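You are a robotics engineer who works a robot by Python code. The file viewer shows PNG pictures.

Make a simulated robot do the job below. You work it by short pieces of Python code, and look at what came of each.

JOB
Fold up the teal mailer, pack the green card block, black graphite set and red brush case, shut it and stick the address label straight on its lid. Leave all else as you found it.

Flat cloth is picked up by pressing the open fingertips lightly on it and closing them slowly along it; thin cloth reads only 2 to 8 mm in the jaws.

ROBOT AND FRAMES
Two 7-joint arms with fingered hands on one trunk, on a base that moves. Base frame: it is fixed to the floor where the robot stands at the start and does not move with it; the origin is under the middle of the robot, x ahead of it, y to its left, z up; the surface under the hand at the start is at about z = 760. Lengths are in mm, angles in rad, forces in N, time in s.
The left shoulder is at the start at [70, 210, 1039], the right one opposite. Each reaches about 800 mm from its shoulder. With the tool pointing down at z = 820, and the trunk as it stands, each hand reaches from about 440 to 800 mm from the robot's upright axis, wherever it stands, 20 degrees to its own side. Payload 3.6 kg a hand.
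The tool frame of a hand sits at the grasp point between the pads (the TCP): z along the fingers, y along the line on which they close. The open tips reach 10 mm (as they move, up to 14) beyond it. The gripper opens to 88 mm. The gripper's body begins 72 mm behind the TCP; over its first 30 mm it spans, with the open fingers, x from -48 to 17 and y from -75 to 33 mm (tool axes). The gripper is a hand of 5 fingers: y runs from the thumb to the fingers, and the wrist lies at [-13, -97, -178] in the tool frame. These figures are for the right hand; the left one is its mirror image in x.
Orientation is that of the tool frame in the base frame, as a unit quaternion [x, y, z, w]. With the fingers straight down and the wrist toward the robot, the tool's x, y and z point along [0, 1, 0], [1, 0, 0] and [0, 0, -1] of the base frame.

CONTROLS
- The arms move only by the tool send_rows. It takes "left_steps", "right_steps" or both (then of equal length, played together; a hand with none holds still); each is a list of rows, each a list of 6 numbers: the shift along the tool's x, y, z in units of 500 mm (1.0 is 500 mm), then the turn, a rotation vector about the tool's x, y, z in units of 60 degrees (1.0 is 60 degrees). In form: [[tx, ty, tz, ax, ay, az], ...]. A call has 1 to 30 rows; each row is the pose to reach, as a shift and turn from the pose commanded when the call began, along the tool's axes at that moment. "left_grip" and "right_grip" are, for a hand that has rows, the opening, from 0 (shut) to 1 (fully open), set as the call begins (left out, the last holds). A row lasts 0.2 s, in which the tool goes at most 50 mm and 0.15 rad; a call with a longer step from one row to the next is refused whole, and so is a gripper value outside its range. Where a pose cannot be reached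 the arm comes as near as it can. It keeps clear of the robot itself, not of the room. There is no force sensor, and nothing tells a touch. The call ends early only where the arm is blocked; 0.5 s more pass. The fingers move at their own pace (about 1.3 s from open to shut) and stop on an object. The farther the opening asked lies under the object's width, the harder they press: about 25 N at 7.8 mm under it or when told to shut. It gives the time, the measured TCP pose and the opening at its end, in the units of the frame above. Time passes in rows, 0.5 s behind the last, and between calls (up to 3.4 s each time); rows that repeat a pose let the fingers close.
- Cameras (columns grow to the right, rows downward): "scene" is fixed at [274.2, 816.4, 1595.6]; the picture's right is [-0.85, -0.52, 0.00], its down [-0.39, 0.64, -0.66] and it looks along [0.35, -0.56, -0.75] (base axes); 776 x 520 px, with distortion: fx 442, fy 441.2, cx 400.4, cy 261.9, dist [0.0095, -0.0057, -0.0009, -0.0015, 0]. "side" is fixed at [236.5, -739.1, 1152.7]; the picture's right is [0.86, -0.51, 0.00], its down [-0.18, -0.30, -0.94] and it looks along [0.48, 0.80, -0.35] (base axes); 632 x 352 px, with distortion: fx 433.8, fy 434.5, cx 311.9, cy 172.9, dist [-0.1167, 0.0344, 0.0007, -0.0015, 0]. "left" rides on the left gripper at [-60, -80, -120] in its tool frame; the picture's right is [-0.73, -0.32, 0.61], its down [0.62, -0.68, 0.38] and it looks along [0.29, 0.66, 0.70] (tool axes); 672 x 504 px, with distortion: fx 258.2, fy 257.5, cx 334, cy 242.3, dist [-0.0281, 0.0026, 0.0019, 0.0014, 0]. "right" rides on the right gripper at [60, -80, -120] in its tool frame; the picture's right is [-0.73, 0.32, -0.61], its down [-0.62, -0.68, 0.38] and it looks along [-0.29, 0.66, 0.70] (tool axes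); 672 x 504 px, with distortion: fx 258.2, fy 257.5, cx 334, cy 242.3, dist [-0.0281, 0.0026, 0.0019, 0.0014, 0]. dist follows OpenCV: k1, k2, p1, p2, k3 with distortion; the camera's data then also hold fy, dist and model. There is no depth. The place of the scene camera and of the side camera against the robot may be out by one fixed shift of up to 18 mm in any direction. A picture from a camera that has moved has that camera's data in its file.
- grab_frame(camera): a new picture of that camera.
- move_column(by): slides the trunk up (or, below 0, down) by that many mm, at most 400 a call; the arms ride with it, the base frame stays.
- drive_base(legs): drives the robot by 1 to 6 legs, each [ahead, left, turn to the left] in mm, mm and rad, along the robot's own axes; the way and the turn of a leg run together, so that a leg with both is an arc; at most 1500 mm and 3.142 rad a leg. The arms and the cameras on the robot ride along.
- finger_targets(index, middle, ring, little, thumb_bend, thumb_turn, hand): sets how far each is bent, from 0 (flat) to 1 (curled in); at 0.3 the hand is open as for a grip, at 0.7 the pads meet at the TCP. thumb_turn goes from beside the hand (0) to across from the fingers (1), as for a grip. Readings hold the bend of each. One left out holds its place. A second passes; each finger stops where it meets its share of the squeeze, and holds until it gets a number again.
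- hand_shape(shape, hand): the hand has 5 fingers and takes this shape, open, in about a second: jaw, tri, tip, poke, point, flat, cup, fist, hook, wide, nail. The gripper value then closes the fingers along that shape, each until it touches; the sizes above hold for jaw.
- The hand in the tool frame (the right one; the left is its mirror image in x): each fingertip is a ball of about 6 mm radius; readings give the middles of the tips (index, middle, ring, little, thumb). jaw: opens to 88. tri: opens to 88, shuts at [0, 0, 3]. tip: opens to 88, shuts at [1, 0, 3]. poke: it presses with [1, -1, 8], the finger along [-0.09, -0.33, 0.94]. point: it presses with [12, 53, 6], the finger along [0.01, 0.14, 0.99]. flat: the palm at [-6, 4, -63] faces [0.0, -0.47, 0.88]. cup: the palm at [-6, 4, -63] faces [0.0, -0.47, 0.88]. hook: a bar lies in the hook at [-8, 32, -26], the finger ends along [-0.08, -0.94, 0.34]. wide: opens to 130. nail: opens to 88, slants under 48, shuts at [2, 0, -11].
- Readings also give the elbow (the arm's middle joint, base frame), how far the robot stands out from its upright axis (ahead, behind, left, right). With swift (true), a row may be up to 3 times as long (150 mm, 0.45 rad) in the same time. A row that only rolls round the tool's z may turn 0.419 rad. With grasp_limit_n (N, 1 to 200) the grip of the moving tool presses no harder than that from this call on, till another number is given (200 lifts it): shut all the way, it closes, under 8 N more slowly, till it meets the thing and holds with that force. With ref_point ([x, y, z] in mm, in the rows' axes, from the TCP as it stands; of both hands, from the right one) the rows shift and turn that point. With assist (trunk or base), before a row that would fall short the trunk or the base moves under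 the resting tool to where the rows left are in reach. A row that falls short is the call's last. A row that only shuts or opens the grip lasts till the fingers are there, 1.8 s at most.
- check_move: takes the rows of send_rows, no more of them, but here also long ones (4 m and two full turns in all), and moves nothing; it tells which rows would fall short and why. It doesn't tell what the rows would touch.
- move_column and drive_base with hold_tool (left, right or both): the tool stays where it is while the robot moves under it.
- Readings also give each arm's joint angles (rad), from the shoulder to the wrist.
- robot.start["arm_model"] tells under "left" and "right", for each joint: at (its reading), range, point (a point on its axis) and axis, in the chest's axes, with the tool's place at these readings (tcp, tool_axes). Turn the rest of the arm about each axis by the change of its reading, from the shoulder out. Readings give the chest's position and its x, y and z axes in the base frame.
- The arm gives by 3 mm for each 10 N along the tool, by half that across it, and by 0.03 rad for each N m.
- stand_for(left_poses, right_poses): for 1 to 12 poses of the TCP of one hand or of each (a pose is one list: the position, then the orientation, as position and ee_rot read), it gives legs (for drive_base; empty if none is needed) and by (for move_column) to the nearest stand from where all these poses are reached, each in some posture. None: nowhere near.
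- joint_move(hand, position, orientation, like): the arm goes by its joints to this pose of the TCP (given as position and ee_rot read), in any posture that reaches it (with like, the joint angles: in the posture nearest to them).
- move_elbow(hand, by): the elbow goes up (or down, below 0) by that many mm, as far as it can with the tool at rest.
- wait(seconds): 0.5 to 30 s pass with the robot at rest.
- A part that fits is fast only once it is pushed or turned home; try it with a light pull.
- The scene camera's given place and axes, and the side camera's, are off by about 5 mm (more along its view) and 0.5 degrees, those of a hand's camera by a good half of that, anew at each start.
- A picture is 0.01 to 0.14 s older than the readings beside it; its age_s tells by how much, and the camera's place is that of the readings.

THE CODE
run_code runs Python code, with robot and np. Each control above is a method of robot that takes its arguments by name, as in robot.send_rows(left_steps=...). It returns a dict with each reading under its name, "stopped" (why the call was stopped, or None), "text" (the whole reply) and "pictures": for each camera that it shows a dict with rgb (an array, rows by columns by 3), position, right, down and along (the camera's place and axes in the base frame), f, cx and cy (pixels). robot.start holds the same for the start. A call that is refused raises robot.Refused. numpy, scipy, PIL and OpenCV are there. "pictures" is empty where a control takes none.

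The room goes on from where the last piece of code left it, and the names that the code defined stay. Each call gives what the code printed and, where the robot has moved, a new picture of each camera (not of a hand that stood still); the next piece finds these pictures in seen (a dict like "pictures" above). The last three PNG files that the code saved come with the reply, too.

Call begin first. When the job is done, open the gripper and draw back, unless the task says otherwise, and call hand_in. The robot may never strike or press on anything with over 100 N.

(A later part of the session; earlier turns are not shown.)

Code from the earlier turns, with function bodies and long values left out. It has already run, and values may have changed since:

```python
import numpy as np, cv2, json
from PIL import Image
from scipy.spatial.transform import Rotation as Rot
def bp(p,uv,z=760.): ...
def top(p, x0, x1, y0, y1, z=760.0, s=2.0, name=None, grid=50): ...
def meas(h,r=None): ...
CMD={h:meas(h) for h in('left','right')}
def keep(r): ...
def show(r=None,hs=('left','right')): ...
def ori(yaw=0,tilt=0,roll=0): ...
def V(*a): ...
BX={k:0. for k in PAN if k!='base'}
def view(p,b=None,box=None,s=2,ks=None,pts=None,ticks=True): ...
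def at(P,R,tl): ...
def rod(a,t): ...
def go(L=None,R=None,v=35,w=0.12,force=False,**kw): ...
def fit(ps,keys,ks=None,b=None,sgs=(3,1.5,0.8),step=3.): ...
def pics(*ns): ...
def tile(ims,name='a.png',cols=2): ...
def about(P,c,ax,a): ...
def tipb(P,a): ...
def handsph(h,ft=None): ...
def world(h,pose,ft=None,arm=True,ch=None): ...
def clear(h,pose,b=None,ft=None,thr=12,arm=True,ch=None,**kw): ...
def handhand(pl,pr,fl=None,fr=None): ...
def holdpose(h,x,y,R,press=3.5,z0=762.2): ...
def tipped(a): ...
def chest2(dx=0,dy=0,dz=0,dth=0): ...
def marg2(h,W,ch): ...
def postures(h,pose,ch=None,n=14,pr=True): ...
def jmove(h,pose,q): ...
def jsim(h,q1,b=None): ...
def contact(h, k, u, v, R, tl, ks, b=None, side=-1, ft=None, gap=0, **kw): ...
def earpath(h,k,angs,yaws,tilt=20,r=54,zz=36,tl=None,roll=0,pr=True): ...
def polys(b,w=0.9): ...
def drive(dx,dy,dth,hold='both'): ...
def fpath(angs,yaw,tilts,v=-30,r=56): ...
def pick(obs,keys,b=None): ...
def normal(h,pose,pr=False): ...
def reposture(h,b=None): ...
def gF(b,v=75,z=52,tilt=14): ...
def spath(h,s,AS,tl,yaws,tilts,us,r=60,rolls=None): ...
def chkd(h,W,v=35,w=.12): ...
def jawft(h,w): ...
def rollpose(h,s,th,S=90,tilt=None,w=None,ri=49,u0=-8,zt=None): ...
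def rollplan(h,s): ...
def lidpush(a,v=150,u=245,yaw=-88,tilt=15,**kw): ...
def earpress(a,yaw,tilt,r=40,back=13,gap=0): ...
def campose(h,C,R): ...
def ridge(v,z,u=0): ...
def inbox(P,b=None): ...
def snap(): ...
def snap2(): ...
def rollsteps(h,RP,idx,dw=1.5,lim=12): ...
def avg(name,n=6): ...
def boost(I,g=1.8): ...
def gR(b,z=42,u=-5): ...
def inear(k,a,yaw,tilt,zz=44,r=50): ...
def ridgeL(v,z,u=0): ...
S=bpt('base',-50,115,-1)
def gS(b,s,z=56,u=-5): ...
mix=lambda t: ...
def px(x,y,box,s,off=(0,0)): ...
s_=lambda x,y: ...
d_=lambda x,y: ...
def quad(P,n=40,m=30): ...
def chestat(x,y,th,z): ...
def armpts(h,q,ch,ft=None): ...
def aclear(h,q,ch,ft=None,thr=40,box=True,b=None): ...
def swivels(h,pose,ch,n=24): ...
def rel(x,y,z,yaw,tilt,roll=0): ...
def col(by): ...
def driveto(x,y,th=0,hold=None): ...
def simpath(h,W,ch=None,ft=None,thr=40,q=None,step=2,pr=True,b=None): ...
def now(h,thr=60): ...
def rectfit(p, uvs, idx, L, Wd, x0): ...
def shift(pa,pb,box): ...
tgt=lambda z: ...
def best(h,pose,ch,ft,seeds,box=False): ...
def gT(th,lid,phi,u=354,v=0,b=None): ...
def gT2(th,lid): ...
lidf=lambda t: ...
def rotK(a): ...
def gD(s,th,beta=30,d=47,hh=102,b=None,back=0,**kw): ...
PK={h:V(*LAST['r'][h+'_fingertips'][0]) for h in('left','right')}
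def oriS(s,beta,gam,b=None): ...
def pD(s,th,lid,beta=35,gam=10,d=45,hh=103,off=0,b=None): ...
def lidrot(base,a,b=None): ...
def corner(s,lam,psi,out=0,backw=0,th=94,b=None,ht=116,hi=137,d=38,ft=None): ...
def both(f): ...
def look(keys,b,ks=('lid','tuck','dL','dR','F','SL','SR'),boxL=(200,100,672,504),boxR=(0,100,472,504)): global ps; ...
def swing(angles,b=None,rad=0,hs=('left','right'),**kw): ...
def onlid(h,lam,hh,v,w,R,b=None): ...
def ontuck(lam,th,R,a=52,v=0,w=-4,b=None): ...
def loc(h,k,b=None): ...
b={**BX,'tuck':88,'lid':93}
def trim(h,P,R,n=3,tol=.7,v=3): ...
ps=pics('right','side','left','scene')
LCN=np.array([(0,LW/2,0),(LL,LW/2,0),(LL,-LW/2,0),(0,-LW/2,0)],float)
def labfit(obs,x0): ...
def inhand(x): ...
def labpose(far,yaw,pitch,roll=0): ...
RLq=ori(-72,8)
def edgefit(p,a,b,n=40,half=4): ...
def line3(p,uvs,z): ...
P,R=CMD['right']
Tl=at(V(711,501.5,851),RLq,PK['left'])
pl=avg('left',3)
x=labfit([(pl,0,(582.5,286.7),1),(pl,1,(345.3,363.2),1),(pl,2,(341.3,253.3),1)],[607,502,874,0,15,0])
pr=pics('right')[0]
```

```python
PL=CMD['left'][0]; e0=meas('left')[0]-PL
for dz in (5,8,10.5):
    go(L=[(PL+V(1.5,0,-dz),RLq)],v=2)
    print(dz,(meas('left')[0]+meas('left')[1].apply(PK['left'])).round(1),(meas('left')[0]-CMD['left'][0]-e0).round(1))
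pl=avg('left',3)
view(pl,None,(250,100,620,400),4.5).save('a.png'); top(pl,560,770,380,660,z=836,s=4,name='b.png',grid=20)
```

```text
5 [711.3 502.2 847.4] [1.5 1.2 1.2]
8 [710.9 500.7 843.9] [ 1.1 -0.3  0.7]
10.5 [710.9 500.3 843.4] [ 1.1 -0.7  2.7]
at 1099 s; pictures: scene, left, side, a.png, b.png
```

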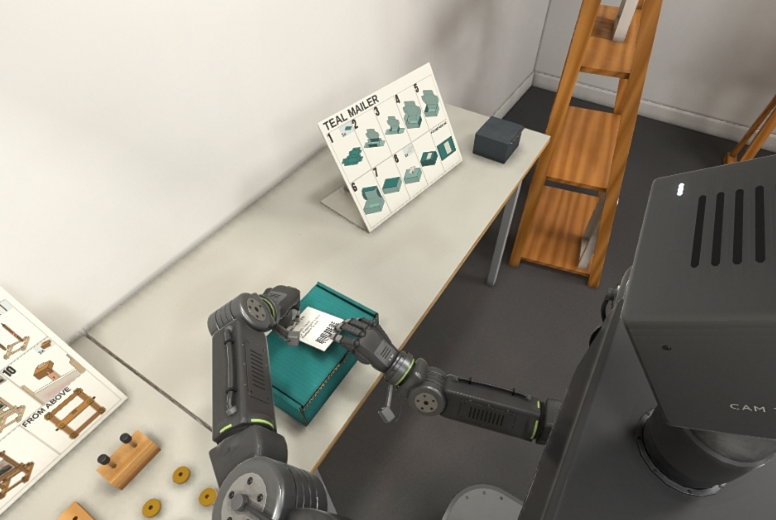

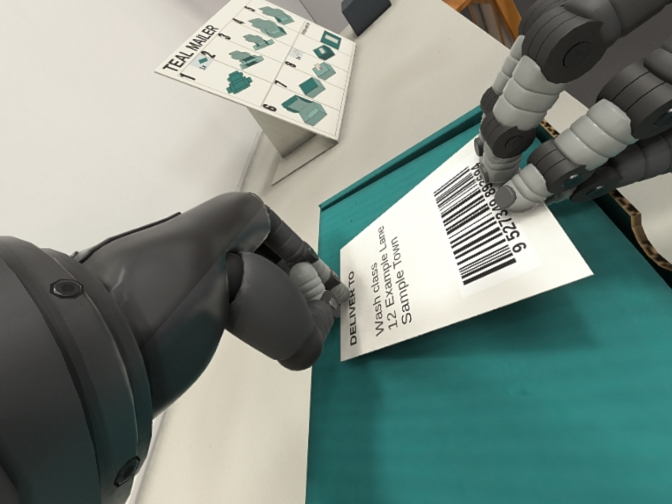

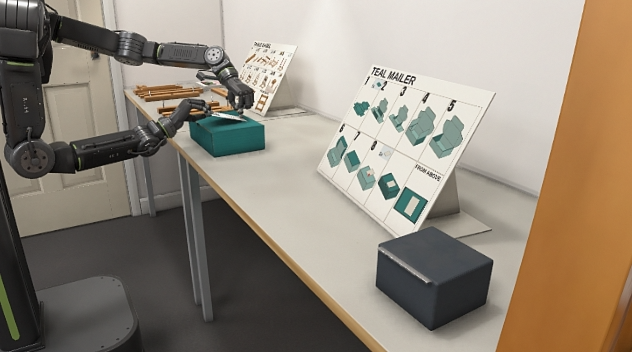

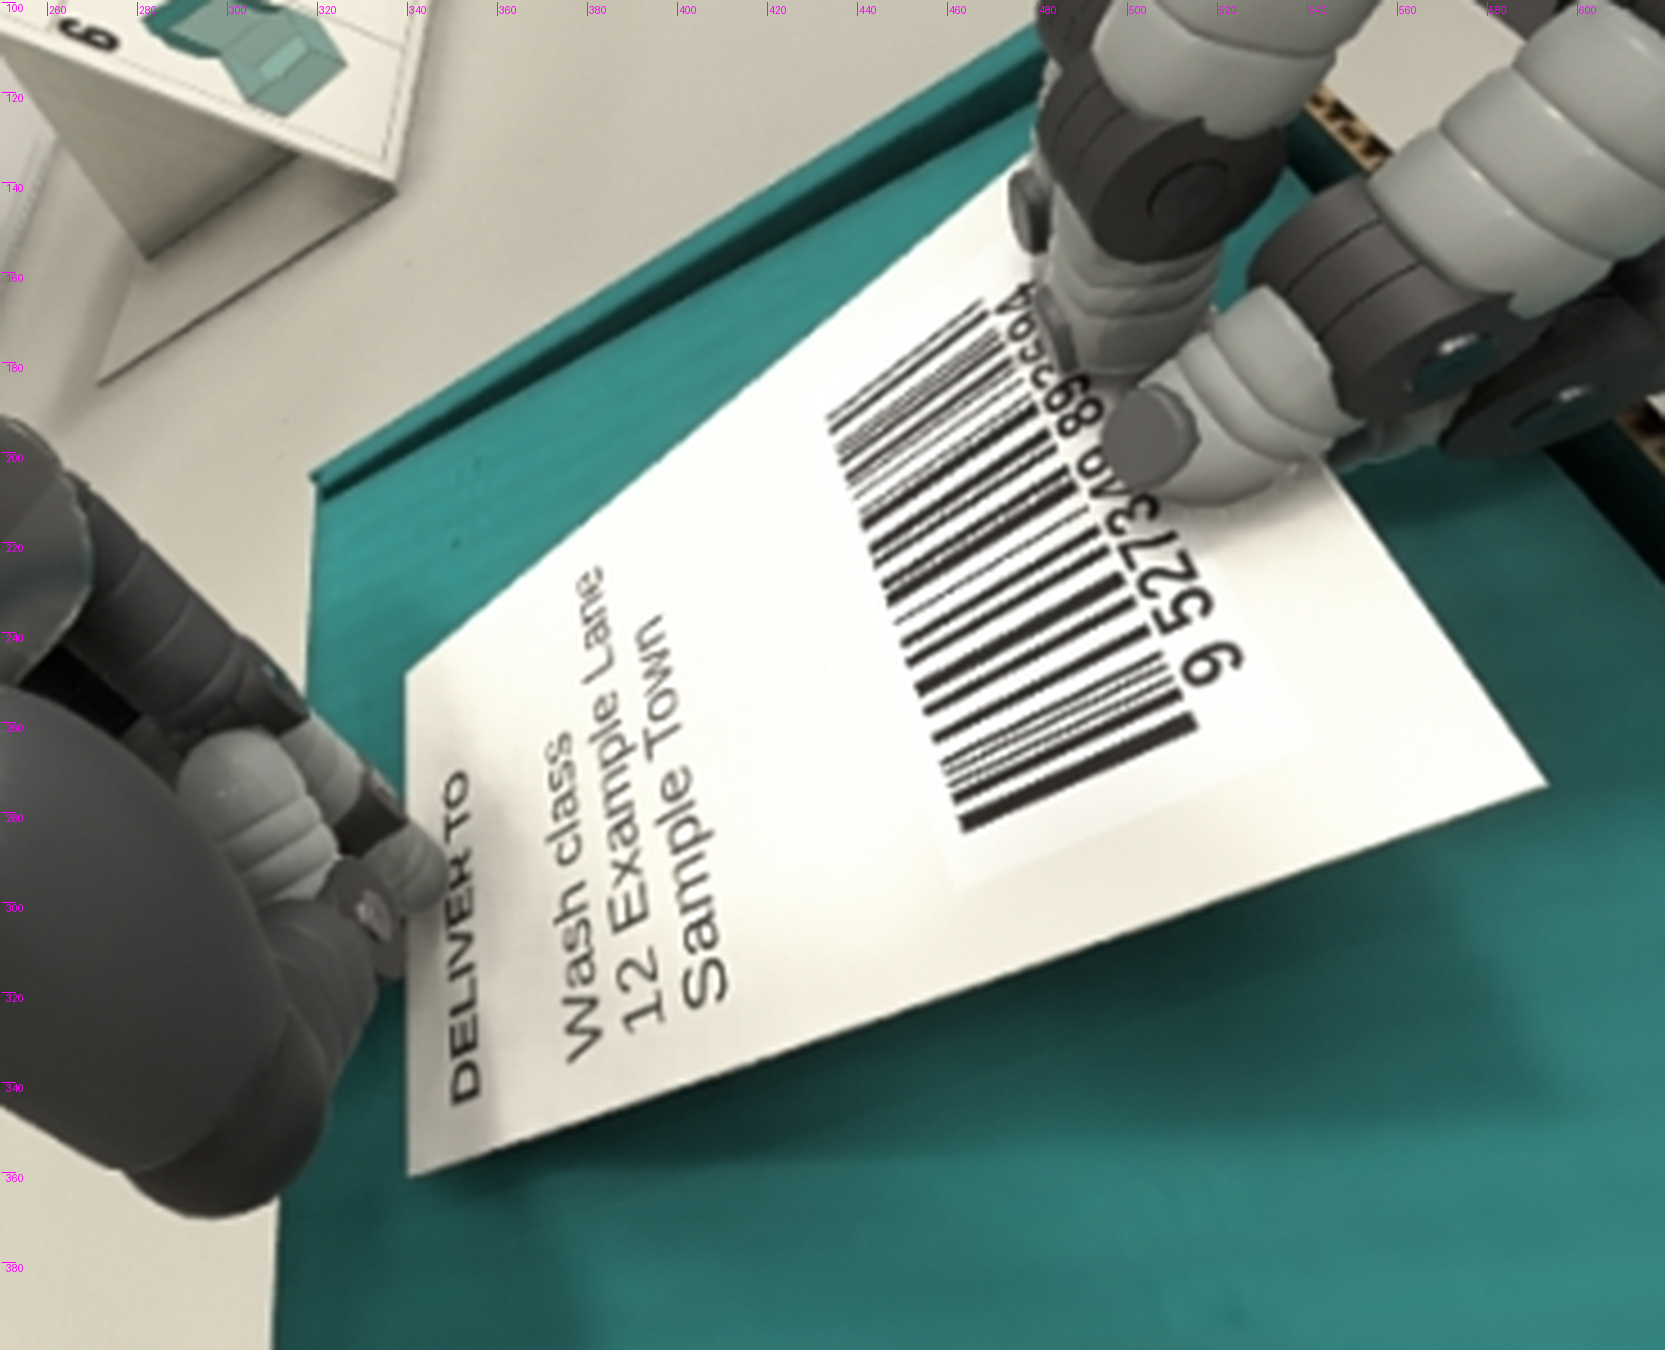

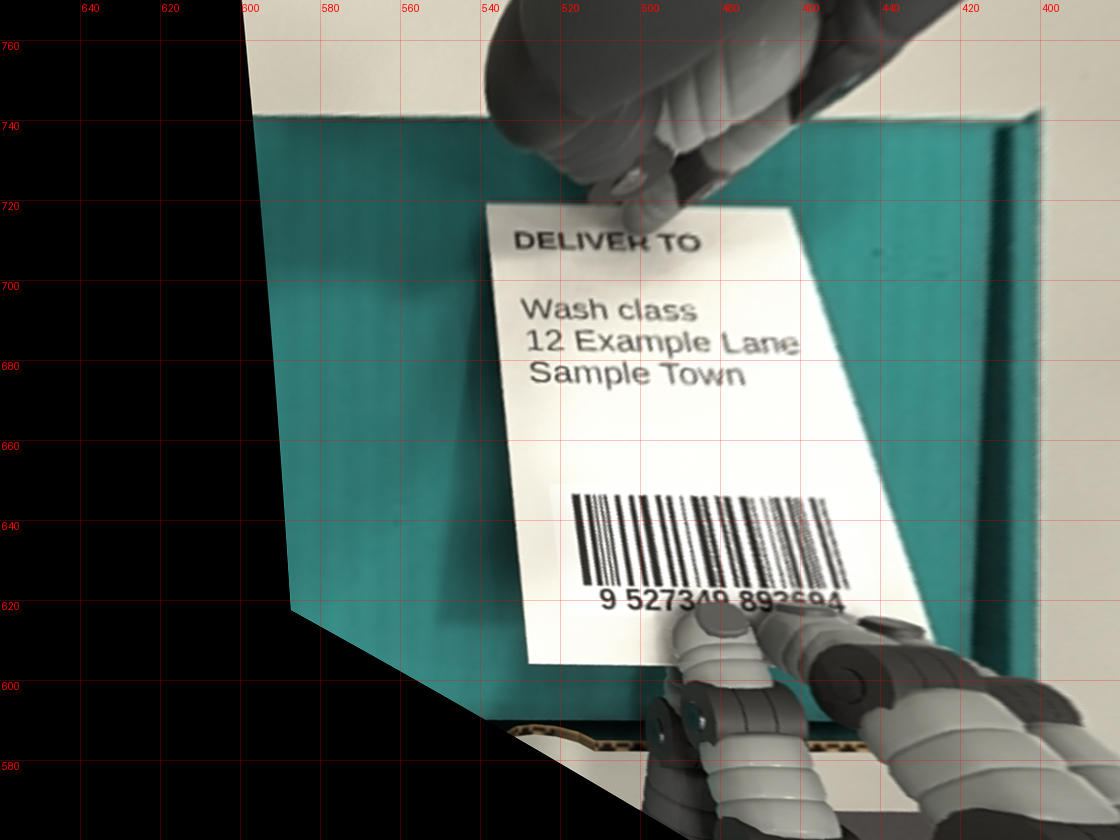

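```python
P,R=CMD['right']
print(clear('right',(P+V(-1,0,-2),R),ft=jawft('right',12),thr=20), clear('right',(P+V(-20,0,0),R),ft=jawft('right',12),thr=20))
go(R=[(P+V(-1,-.7,-2),R)]*5,rg=.14)
a=pics('left')[0]
go(R=[(P+V(-18,-.7,-1),R)],v=2.5)
go(R=[(P+V(-45,0,15),R)],v=8); show()
pl=avg('left',3)
view(a,None,(250,100,620,400),3).save('c.png'); top(pl,560,770,380,660,z=834,s=4,name='b.png',grid=20)
```

```text
{'thumb:F': 7, 'thumb:lid': 15, 'thumb:tuck': 15} {'thumb:F': 13}
left [714.5 502.9 845.4] err [2.5 0.5 1.3] [-0.   0.1 -0.3] w 0.1 q [ 1.19  0.03 -1.28  0.79  1.61 -0.85 -0.75] elb [ 455.  792. 1043.]
right [564.4 501.1 882.9] err [-2.5 -1.  -1.3] [-0.2  0.2  0.3] w 13.9 q [-0.34 -0.   -0.3   1.92  0.41  0.46 -0.64] elb [ 91. 397. 853.]
t 1104.7 stopped None base [94.9, 600.9, 0.005] chest [95.5, 600.0, 1150.7]
at 1105 s; pictures: scene, right, side, c.png, b.png
```

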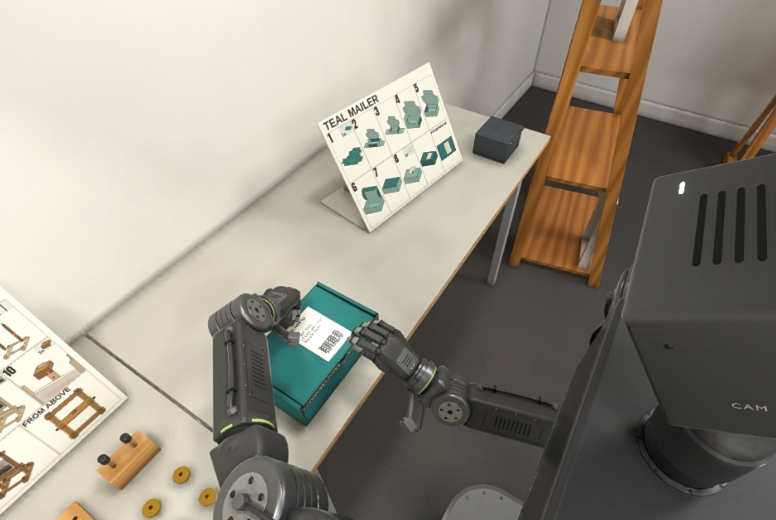

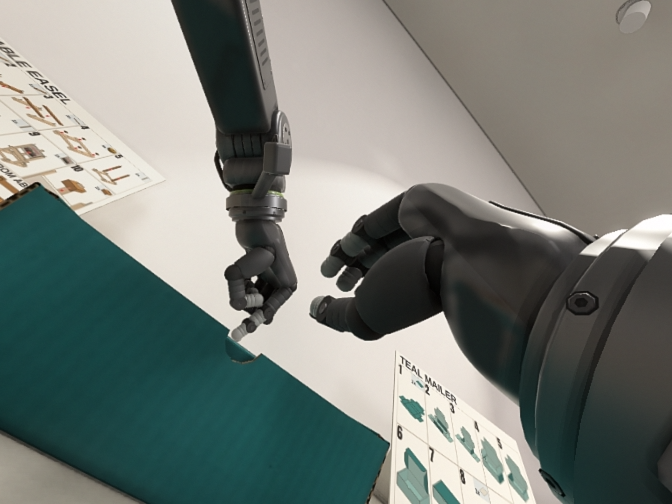

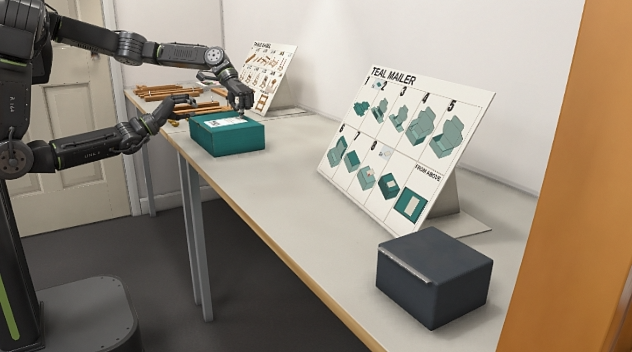

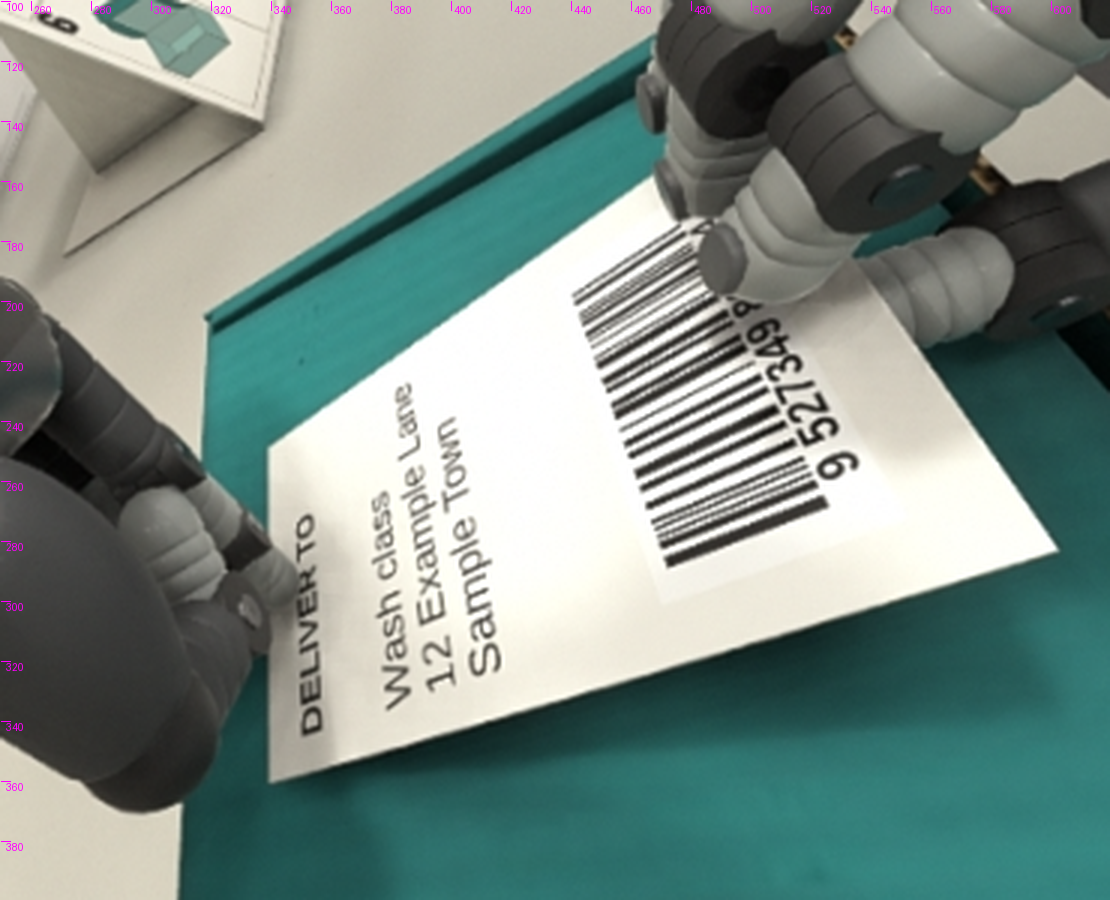

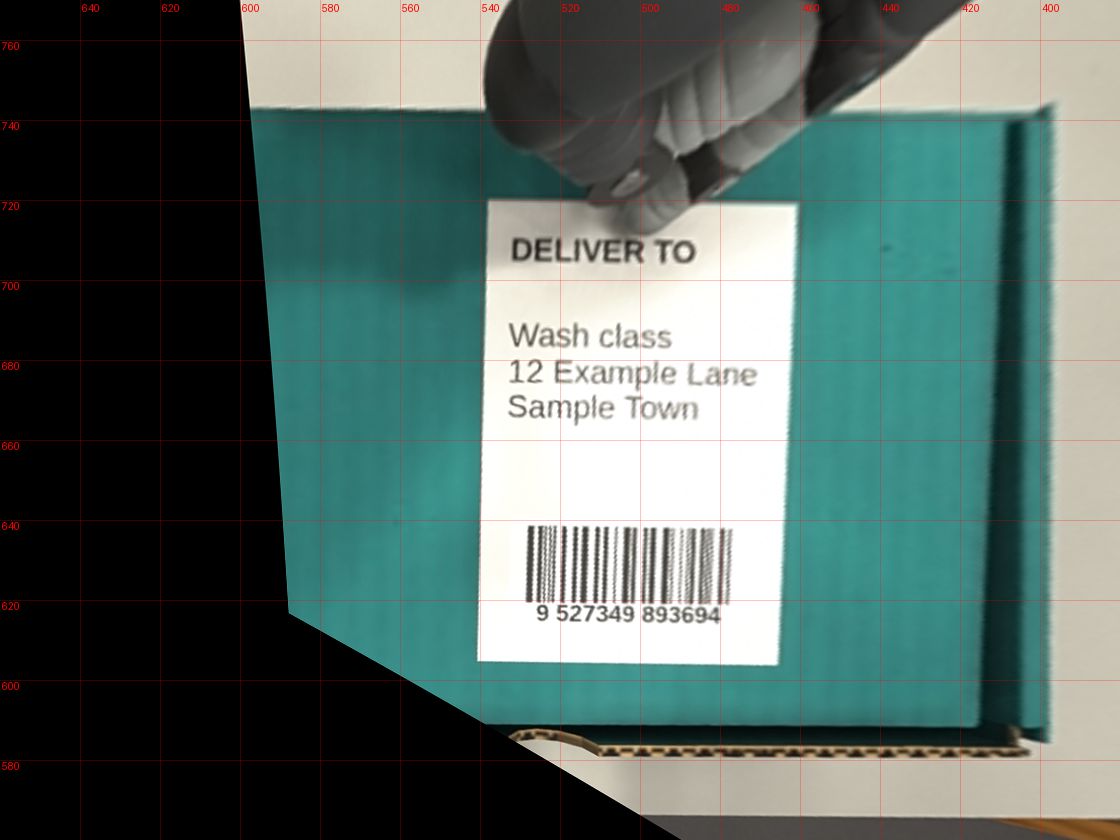

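```python
go(R=[(V(540,360,930),ori(5,60))],v=18,w=.07,rg=.6)
def tipof(h): return meas(h)[0]+meas(h)[1].apply(PK[h])
def pressat(x,y,over=5.):
    zs=836.6-(741-x)*np.tan(np.radians(2.5))+4.8
    cur=CMD['left'][0]+RLq.apply(PK['left'])
    go(L=[at(V(cur[0],cur[1],max(cur[2]+9,zs+10)),RLq,PK['left']),at(V(x,y,zs+10),RLq,PK['left'])],v=12)
    e0=meas('left')[0][2]-CMD['left'][0][2]
    go(L=[at(V(x,y,zs-over),RLq,PK['left'])]+[at(V(x,y,zs-over),RLq,PK['left'])]*4,v=3)
    print((x,y),tipof('left').round(1),'zs',round(zs,1),'give',round(meas('left')[0][2]-CMD['left'][0][2]-e0,1))
pressat(661,501)
pl=avg('left',2); top(pl,560,770,380,660,z=834,s=4,name='b.png',grid=20)
```

```text
(661, 501) [661.8 501.7 838.9] zs 837.9 give 5.4
at 1111 s; pictures: scene, right, left, side, b.png
```

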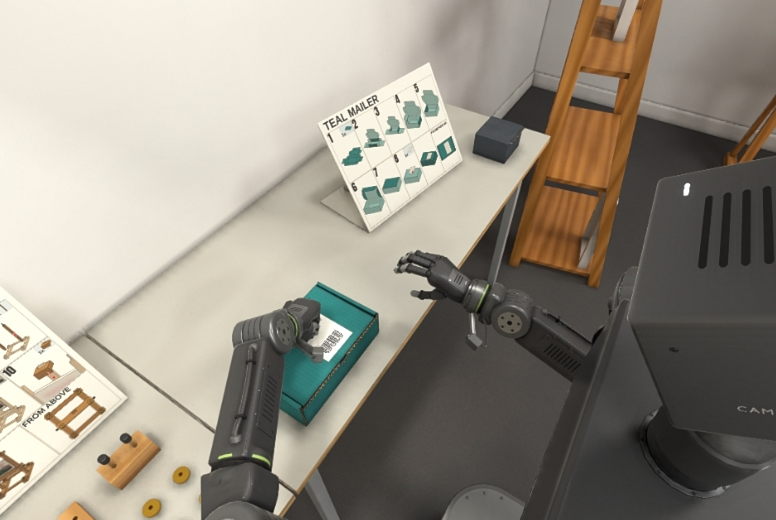

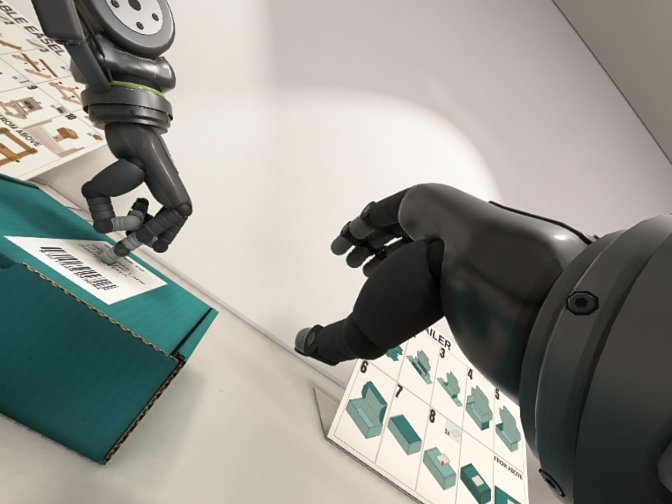

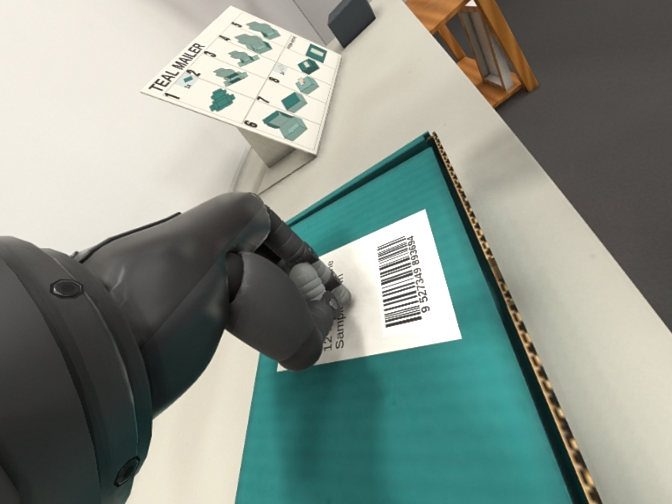

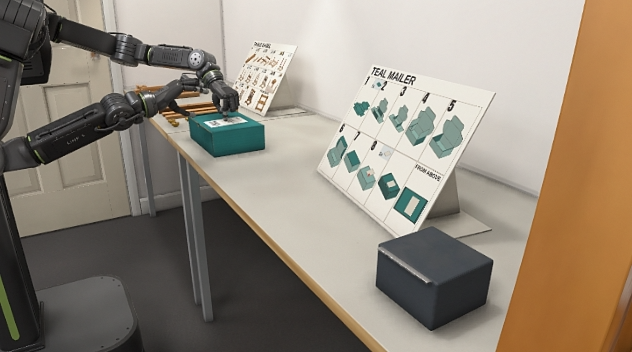

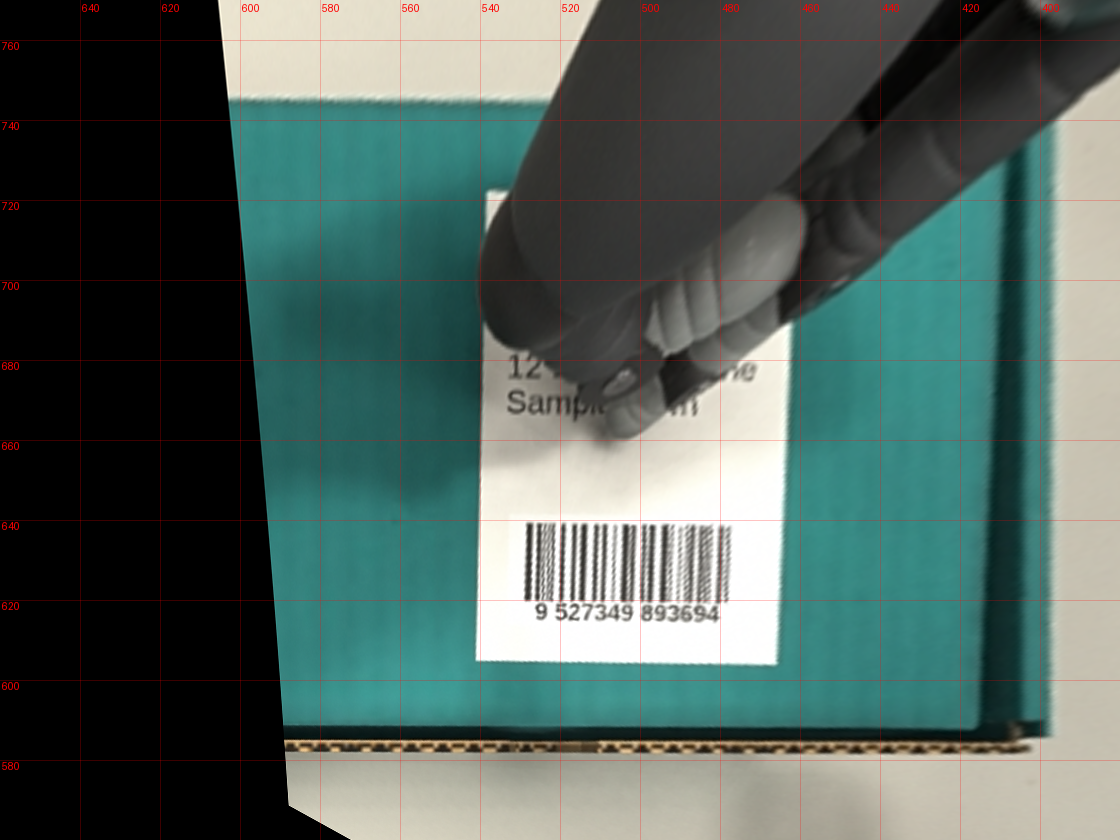

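```python
for x,y in [(616,501),(616,527),(661,527),(707,526),(707,500),(707,474),(661,474),(616,475),(640,501),(684,501)]:
    pressat(x,y,over=4)
go(L=[at(V(684,501,860),RLq,PK['left']),at(V(730,520,900),RLq,PK['left'])],v=12)
pl0=avg('left',3); top(pl0,560,770,380,660,z=834,s=4,name='b.png',grid=20)
```

```text
(616, 501) [617.3 502.2 838.3] zs 835.9 give 6.0
(616, 527) [617.8 527.6 837.5] zs 835.9 give 6.1
(661, 527) [663.4 526.7 839.5] zs 837.9 give 3.7
(707, 526) [707.6 524.2 839.8] zs 839.9 give 3.0
(707, 500) [707.5 501.2 840.3] zs 839.9 give 2.8
(707, 474) [708.5 473.8 840.6] zs 839.9 give 5.8
(661, 474) [662.4 472.9 838.8] zs 837.9 give 4.4
(616, 475) [617.9 474.6 837.8] zs 835.9 give 7.8
(640, 501) [642.5 502.2 839.9] zs 837.0 give 6.2
(684, 501) [685.4 500.6 839.4] zs 838.9 give 4.0
at 1149 s; pictures: scene, left, side, b.png
```

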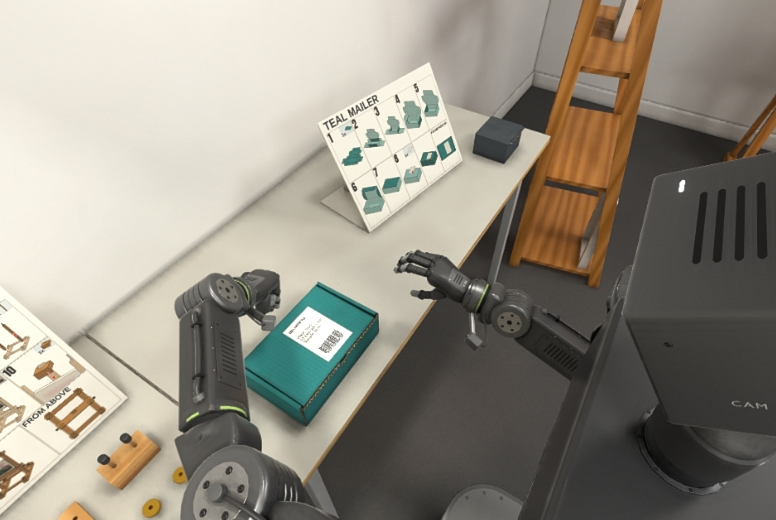

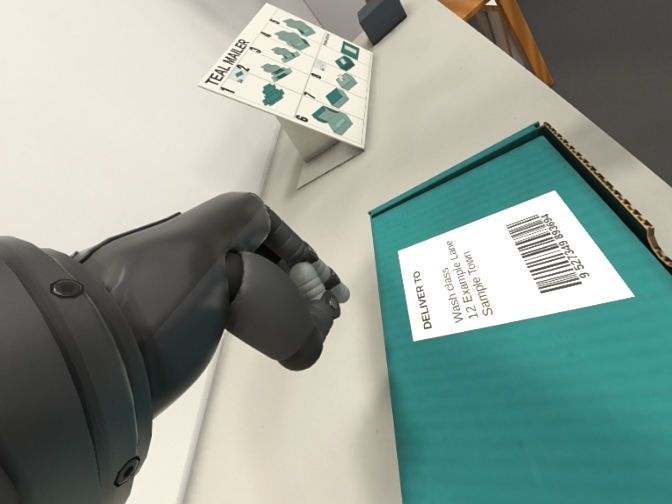

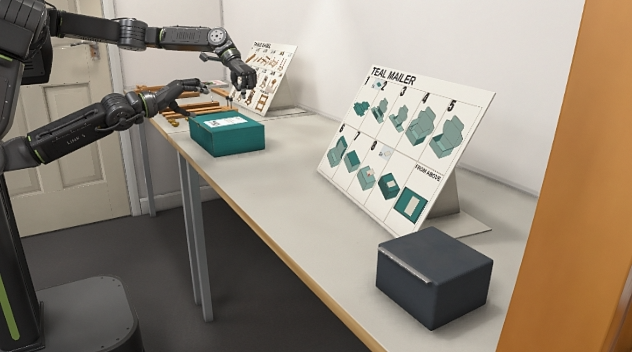

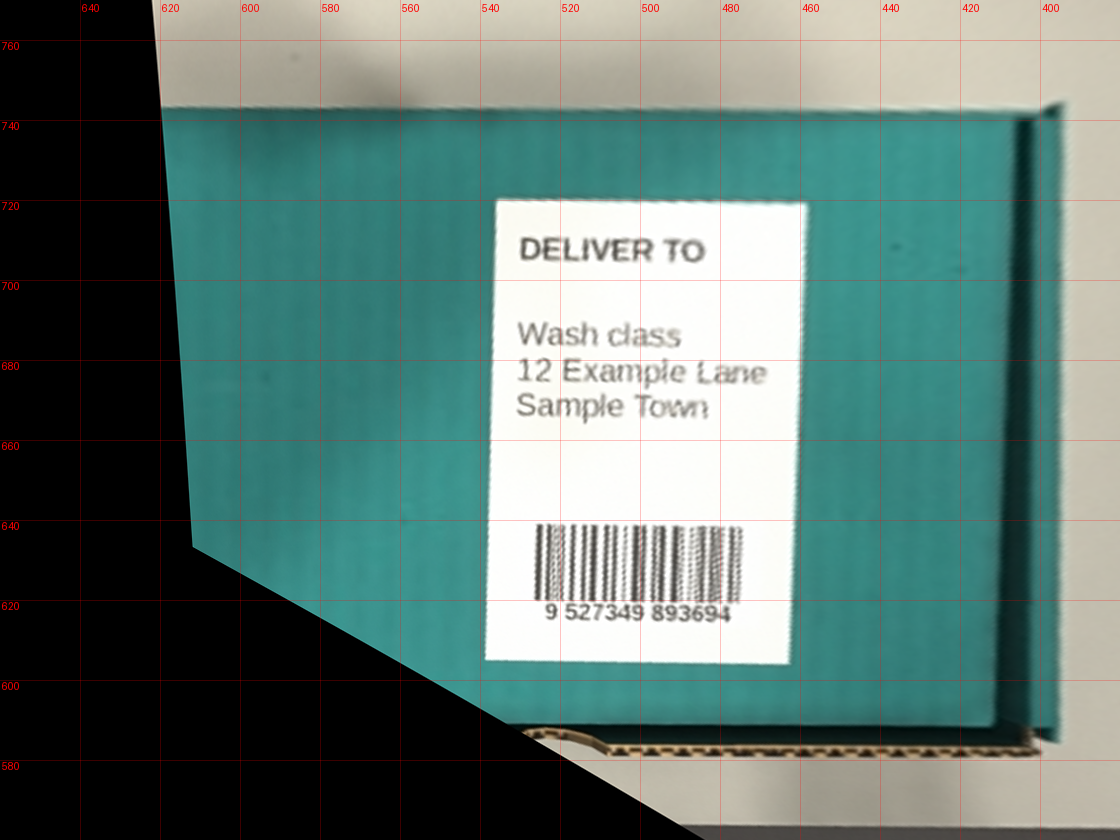

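```python
VIEWP=CMD['left']
def gap(p):
    im=top(p,560,770,380,660,z=834,s=8).astype(np.float32); g=im.mean(2); out=[]
    for x in (700,625):
        row=g[int((770-x)*8)-10:int((770-x)*8)+10].mean(0); ys=660-np.arange(len(row))/8
        red=im[int((770-x)*8)-10:int((770-x)*8)+10,:,0].mean(0); m=(red>150)&(ys>440)&(ys<580)
        seg=(ys<425)&(ys>398); d=np.gradient(row); e=ys[seg][d[seg].argmin()]
        out.append((round(ys[m].min(),1),round(e,1),round(ys[m].min()-e,1)))
    return out
print('before',gap(pl0))
go(L=[at(V(661,498,850),RLq,PK['left'])],v=12)
go(L=[at(V(661,498,837.3),RLq,PK['left'])]*3,v=3); print(tipof('left').round(1))
go(L=[at(V(661,505,837.3),RLq,PK['left'])],v=1.5); print(tipof('left').round(1))
go(L=[at(V(661,505,855),RLq,PK['left']),VIEWP],v=10)
pl1=avg('left',3); print('after',gap(pl1)); top(pl1,560,770,380,660,z=834,s=4,name='b.png',grid=20)
```

```text
before [(np.float64(459.0), np.float64(407.5), np.float64(51.5)), (np.float64(462.0), np.float64(410.6), np.float64(51.4))]
[663.5 498.3 838.6]
[661.7 503.3 839.5]
after [(np.float64(459.8), np.float64(408.4), np.float64(51.4)), (np.float64(462.8), np.float64(411.2), np.float64(51.5))]
at 1157 s; pictures: scene, side, b.png
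```

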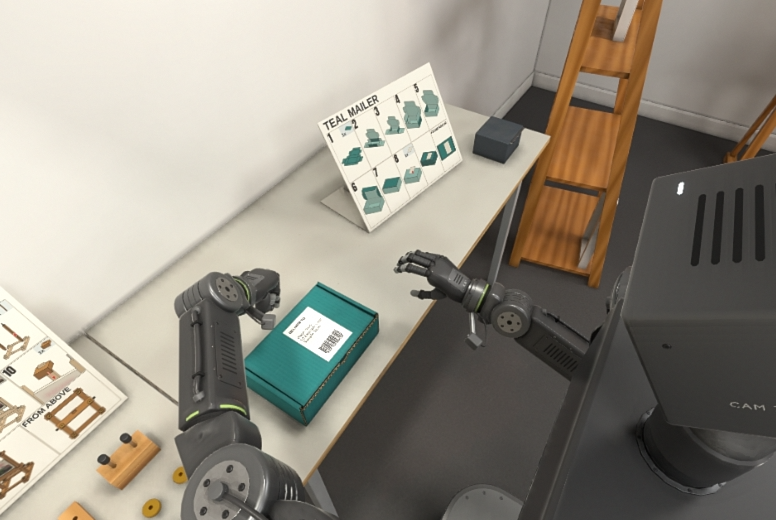

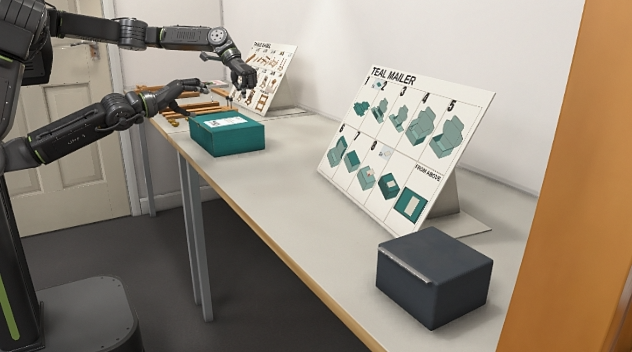

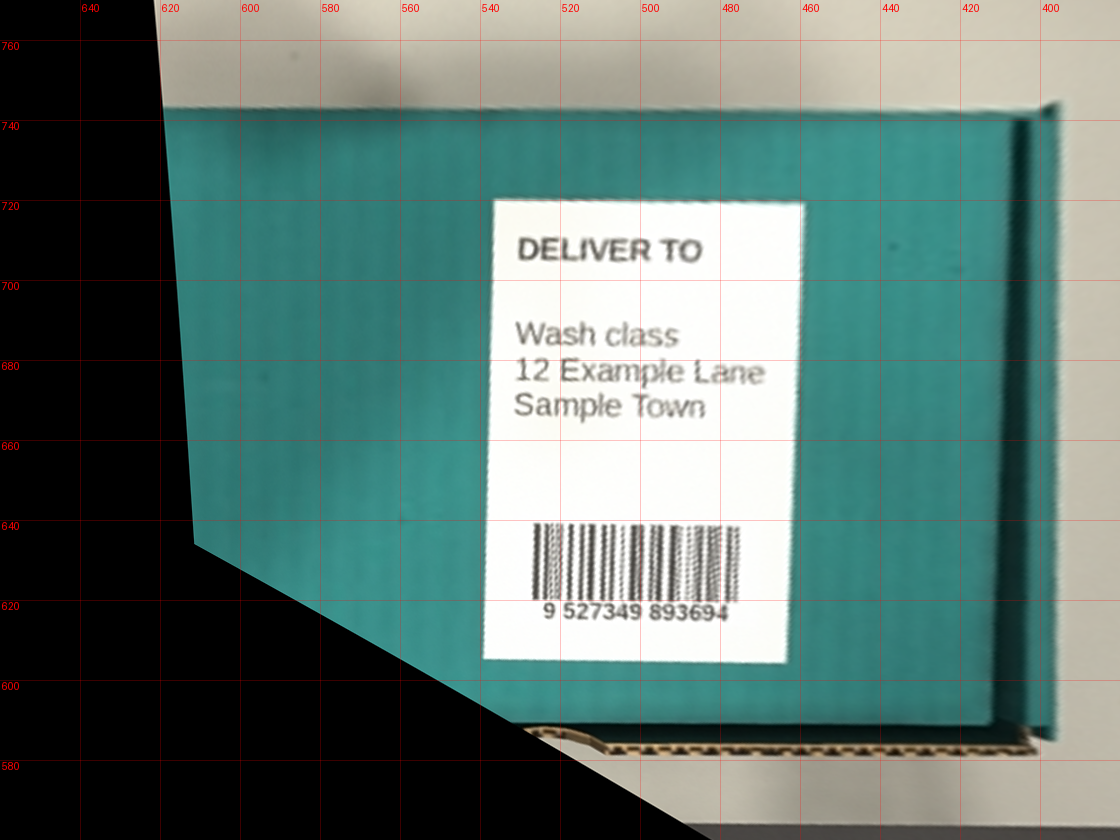

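```python
go(L=[at(V(661,498,850),RLq,PK['left'])],v=12); e0=meas('left')[0]-CMD['left'][0]
go(L=[at(V(661,498,835),RLq,PK['left'])]*3,v=3); print(tipof('left').round(1),(meas('left')[0]-CMD['left'][0]-e0).round(1))
go(L=[at(V(661,508,835),RLq,PK['left'])],v=1.5); print(tipof('left').round(1),(meas('left')[0]-CMD['left'][0]-e0).round(1))
go(L=[at(V(661,507,855),RLq,PK['left']),VIEWP],v=10)
pl2=avg('left',3); print('after',gap(pl2)); top(pl2,560,770,380,660,z=834,s=4,name='b.png',grid=20)
```

```text
[663.4 497.9 839.9] [ 0.9 -1.3  6. ]
[662.3 505.2 839.8] [-0.2 -4.   5.9]
after [(np.float64(461.2), np.float64(409.9), np.float64(51.4)), (np.float64(464.2), np.float64(412.8), np.float64(51.5))]
at 1165 s; pictures: scene, side, b.png
```

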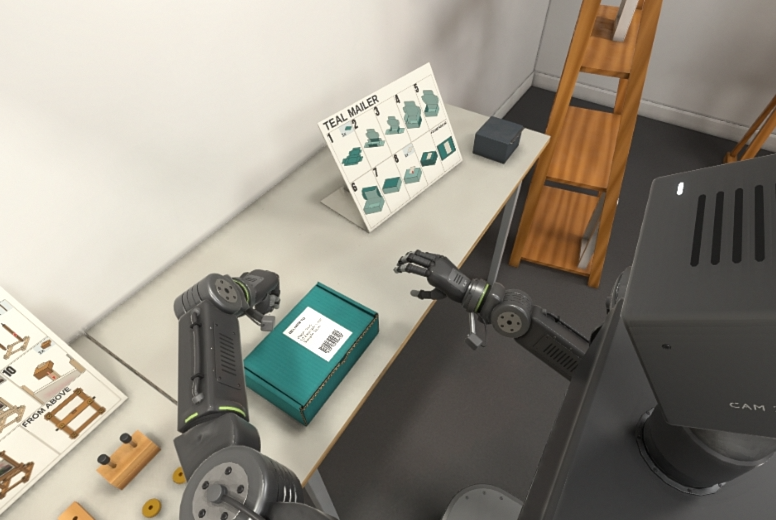

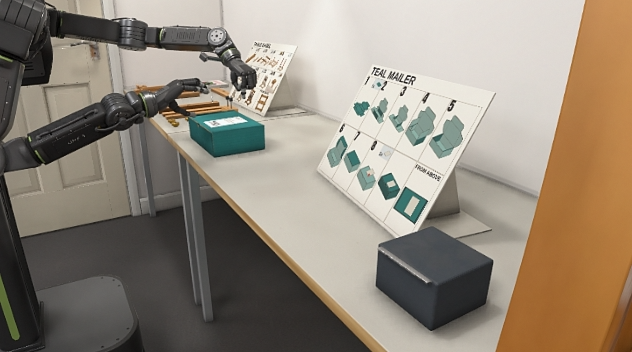

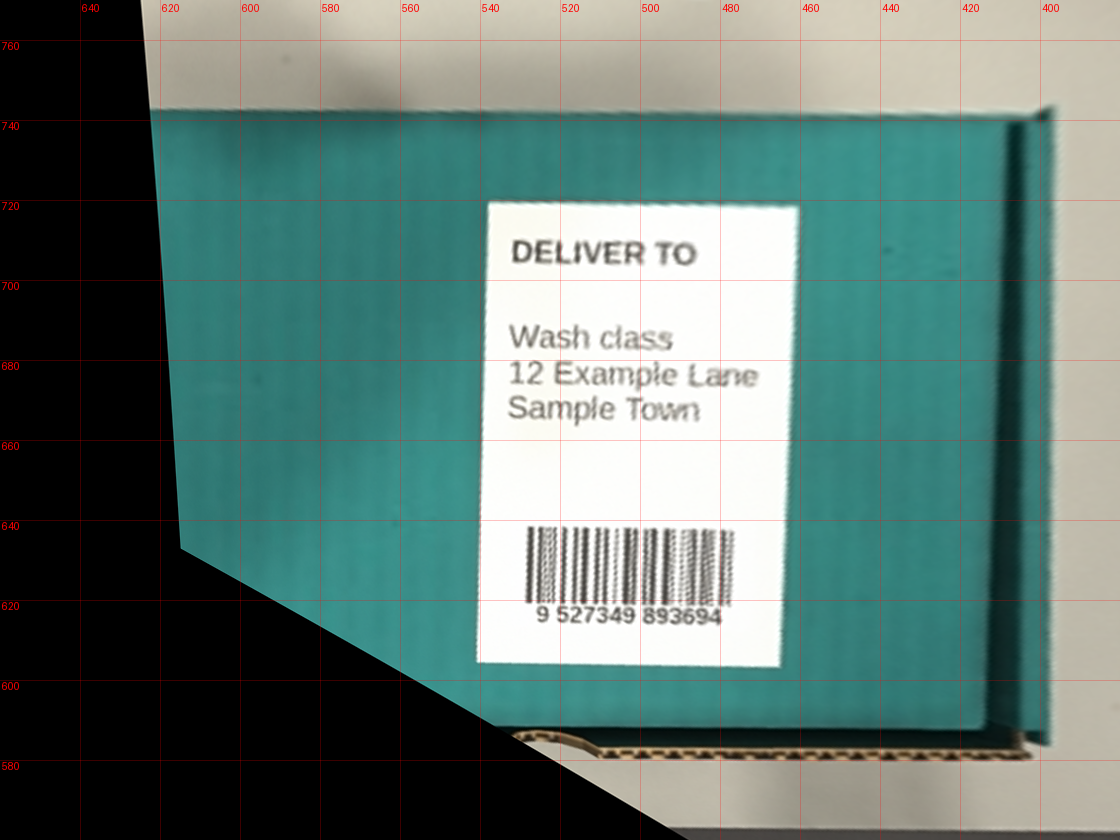

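```python
go(L=[(V(690,600,980),ori(-55,15)),(V(600,760,1000),ori(-30,35))],R=[(V(540,360,990),ori(5,55))],v=20,w=.08)
keep(robot.hand_shape(shape='jaw',hand='left'))
go(L=[CMD['left']]*4,R=[CMD['right']]*4,lg=1,rg=1)
col(80)
driveto(-60,520,0); keep(robot.wait(seconds=10)); show()
ps=pics('scene','side','left','right')
b=dict(BX); print(fit(ps[:2]+[ps[3]],['lid','x','y','yaw'],['lid','F','SL','SR'],b=b))
S=robot.start['pictures']
Image.fromarray(np.hstack([S['scene']['rgb'],ps[0]['rgb']])).save('a.png')
Image.fromarray(np.hstack([S['side']['rgb'],ps[1]['rgb']])).resize((1896,528)).save('b.png')
Image.fromarray(np.hstack([np.array(view(ps[0],None,(220,265,400,435),5)),np.array(view(ps[1],None,(175,95,280,170),5*170/75))[:850,:1000]])).save('c.png')
```

```text
Traceback (most recent call last):
  File "code274", line 1, in <module>
    go(L=[(V(690,600,980),ori(-55,15)),(V(600,760,1000),ori(-30,35))],R=[(V(540,360,990),ori(5,55))],v=20,w=.08)
    ~~^^^^^^^^^^^^^^^^^^^^^^^^^^^^^^^^^^^^^^^^^^^^^^^^^^^^^^^^^^^^^^^^^^^^^^^^^^^^^^^^^^^^^^^^^^^^^^^^^^^^^^^^^^
  File "code11", line 35, in go
    if not t.startswith('every row is in reach'): raise Stop('precheck: '+t[:900])
                                                  ^^^^^^^^^^^^^^^^^^^^^^^^^^^^^^^^
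Stop: precheck: right hand would fall short: row 5, 6, 7, 8, 9, 10, 11, 12, 13, 14, 15, 16 (row 5: joint 4 at its end (1 is at the shoulder); short by 3.0 mm and 0.0 rad; the last pose is in reach with the trunk moved by 50.0 mm; with assist the robot looks for a place from which the rows are in reach)
left fingertips at the last pose, as now bent (base frame): [[602.0, 758.0, 997.0], [583.0, 779.0, 1030.0], [584.0, 794.0, 1034.0], [586.0, 805.0, 1038.0], [580.0, 767.0, 1026.0]]
right fingertips at the last pose, as now bent (base frame): [[560.0, 367.0, 1014.0], [561.0, 353.0, 1014.0], [560.0, 339.0, 1016.0], [554.0, 325.0, 1023.0], [523.0, 358.0, 961.0]]
at 1165 s; pictures: scene, side
```

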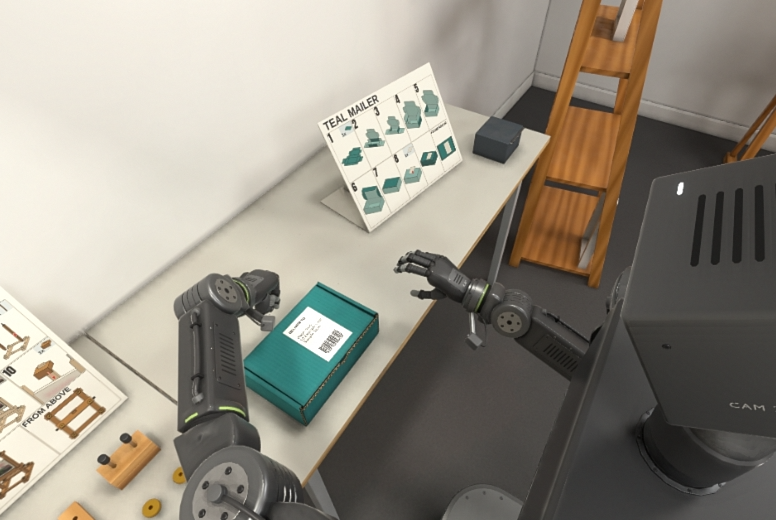

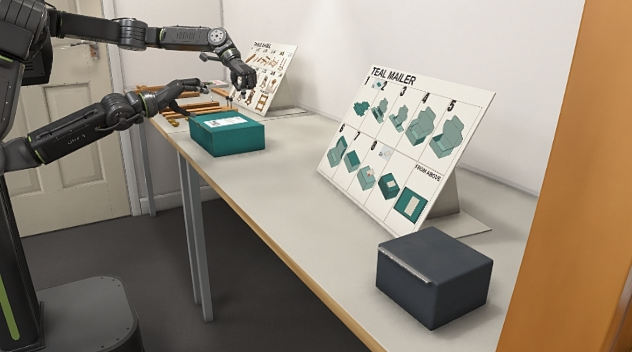

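```python
col(100)
go(L=[(V(690,620,1020),ori(-55,15)),(V(620,780,1040),ori(-30,35))],v=20,w=.08)
keep(robot.hand_shape(shape='jaw',hand='left'))
go(L=[CMD['left']]*4,R=[CMD['right']]*4,lg=1,rg=1)
driveto(0,590,0); keep(robot.wait(seconds=10)); show()
ps=pics('scene','side','left','right')
b=dict(BX); print(fit(ps[:2],['lid','x','y','yaw'],['lid','F','SL','SR'],b=b))
S=robot.start['pictures']
Image.fromarray(np.hstack([S['scene']['rgb'],ps[0]['rgb']])).save('a.png')
Image.fromarray(np.hstack([S['side']['rgb'],ps[1]['rgb']])).resize((1896,528)).save('b.png')
view(ps[0],None,(220,265,400,435),6).save('c.png')
```

```text
chest [98.2, 599.1, 1252.1] None
drive [-5.8, 588.7, -0.0] None {'left': array([-96., -15.,  -0.]), 'right': array([-96., -11.,   1.])}
stands out: [582.0, 267.0, 561.0, 323.0]
left [ 523.4  765.1 1039.8] err [-0.5 -0.1  0.2] [0. 0. 0.] w 87.3 q [ 0.73  1.2  -1.04  2.17  0.24 -0.44  1.03] elb [ 168. 1079. 1159.]
right [ 444.5  347.4 1029.1] err [-0.4 -0.1  0.1] [0. 0. 0.] w 80.8 q [-0.47  0.15  0.18  2.36  0.69 -0.24 -0.44] elb [-43. 327. 967.]
t 1189.8 stopped None base [-5.8, 588.7, -0.0] chest [0.5, 589.0, 1249.3]
{'lid': 94.9, 'x': 660.7, 'y': 522.1, 'yaw': 0.6}
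at 1191 s; pictures: scene, right, left, side, a.png, b.png, c.png
```

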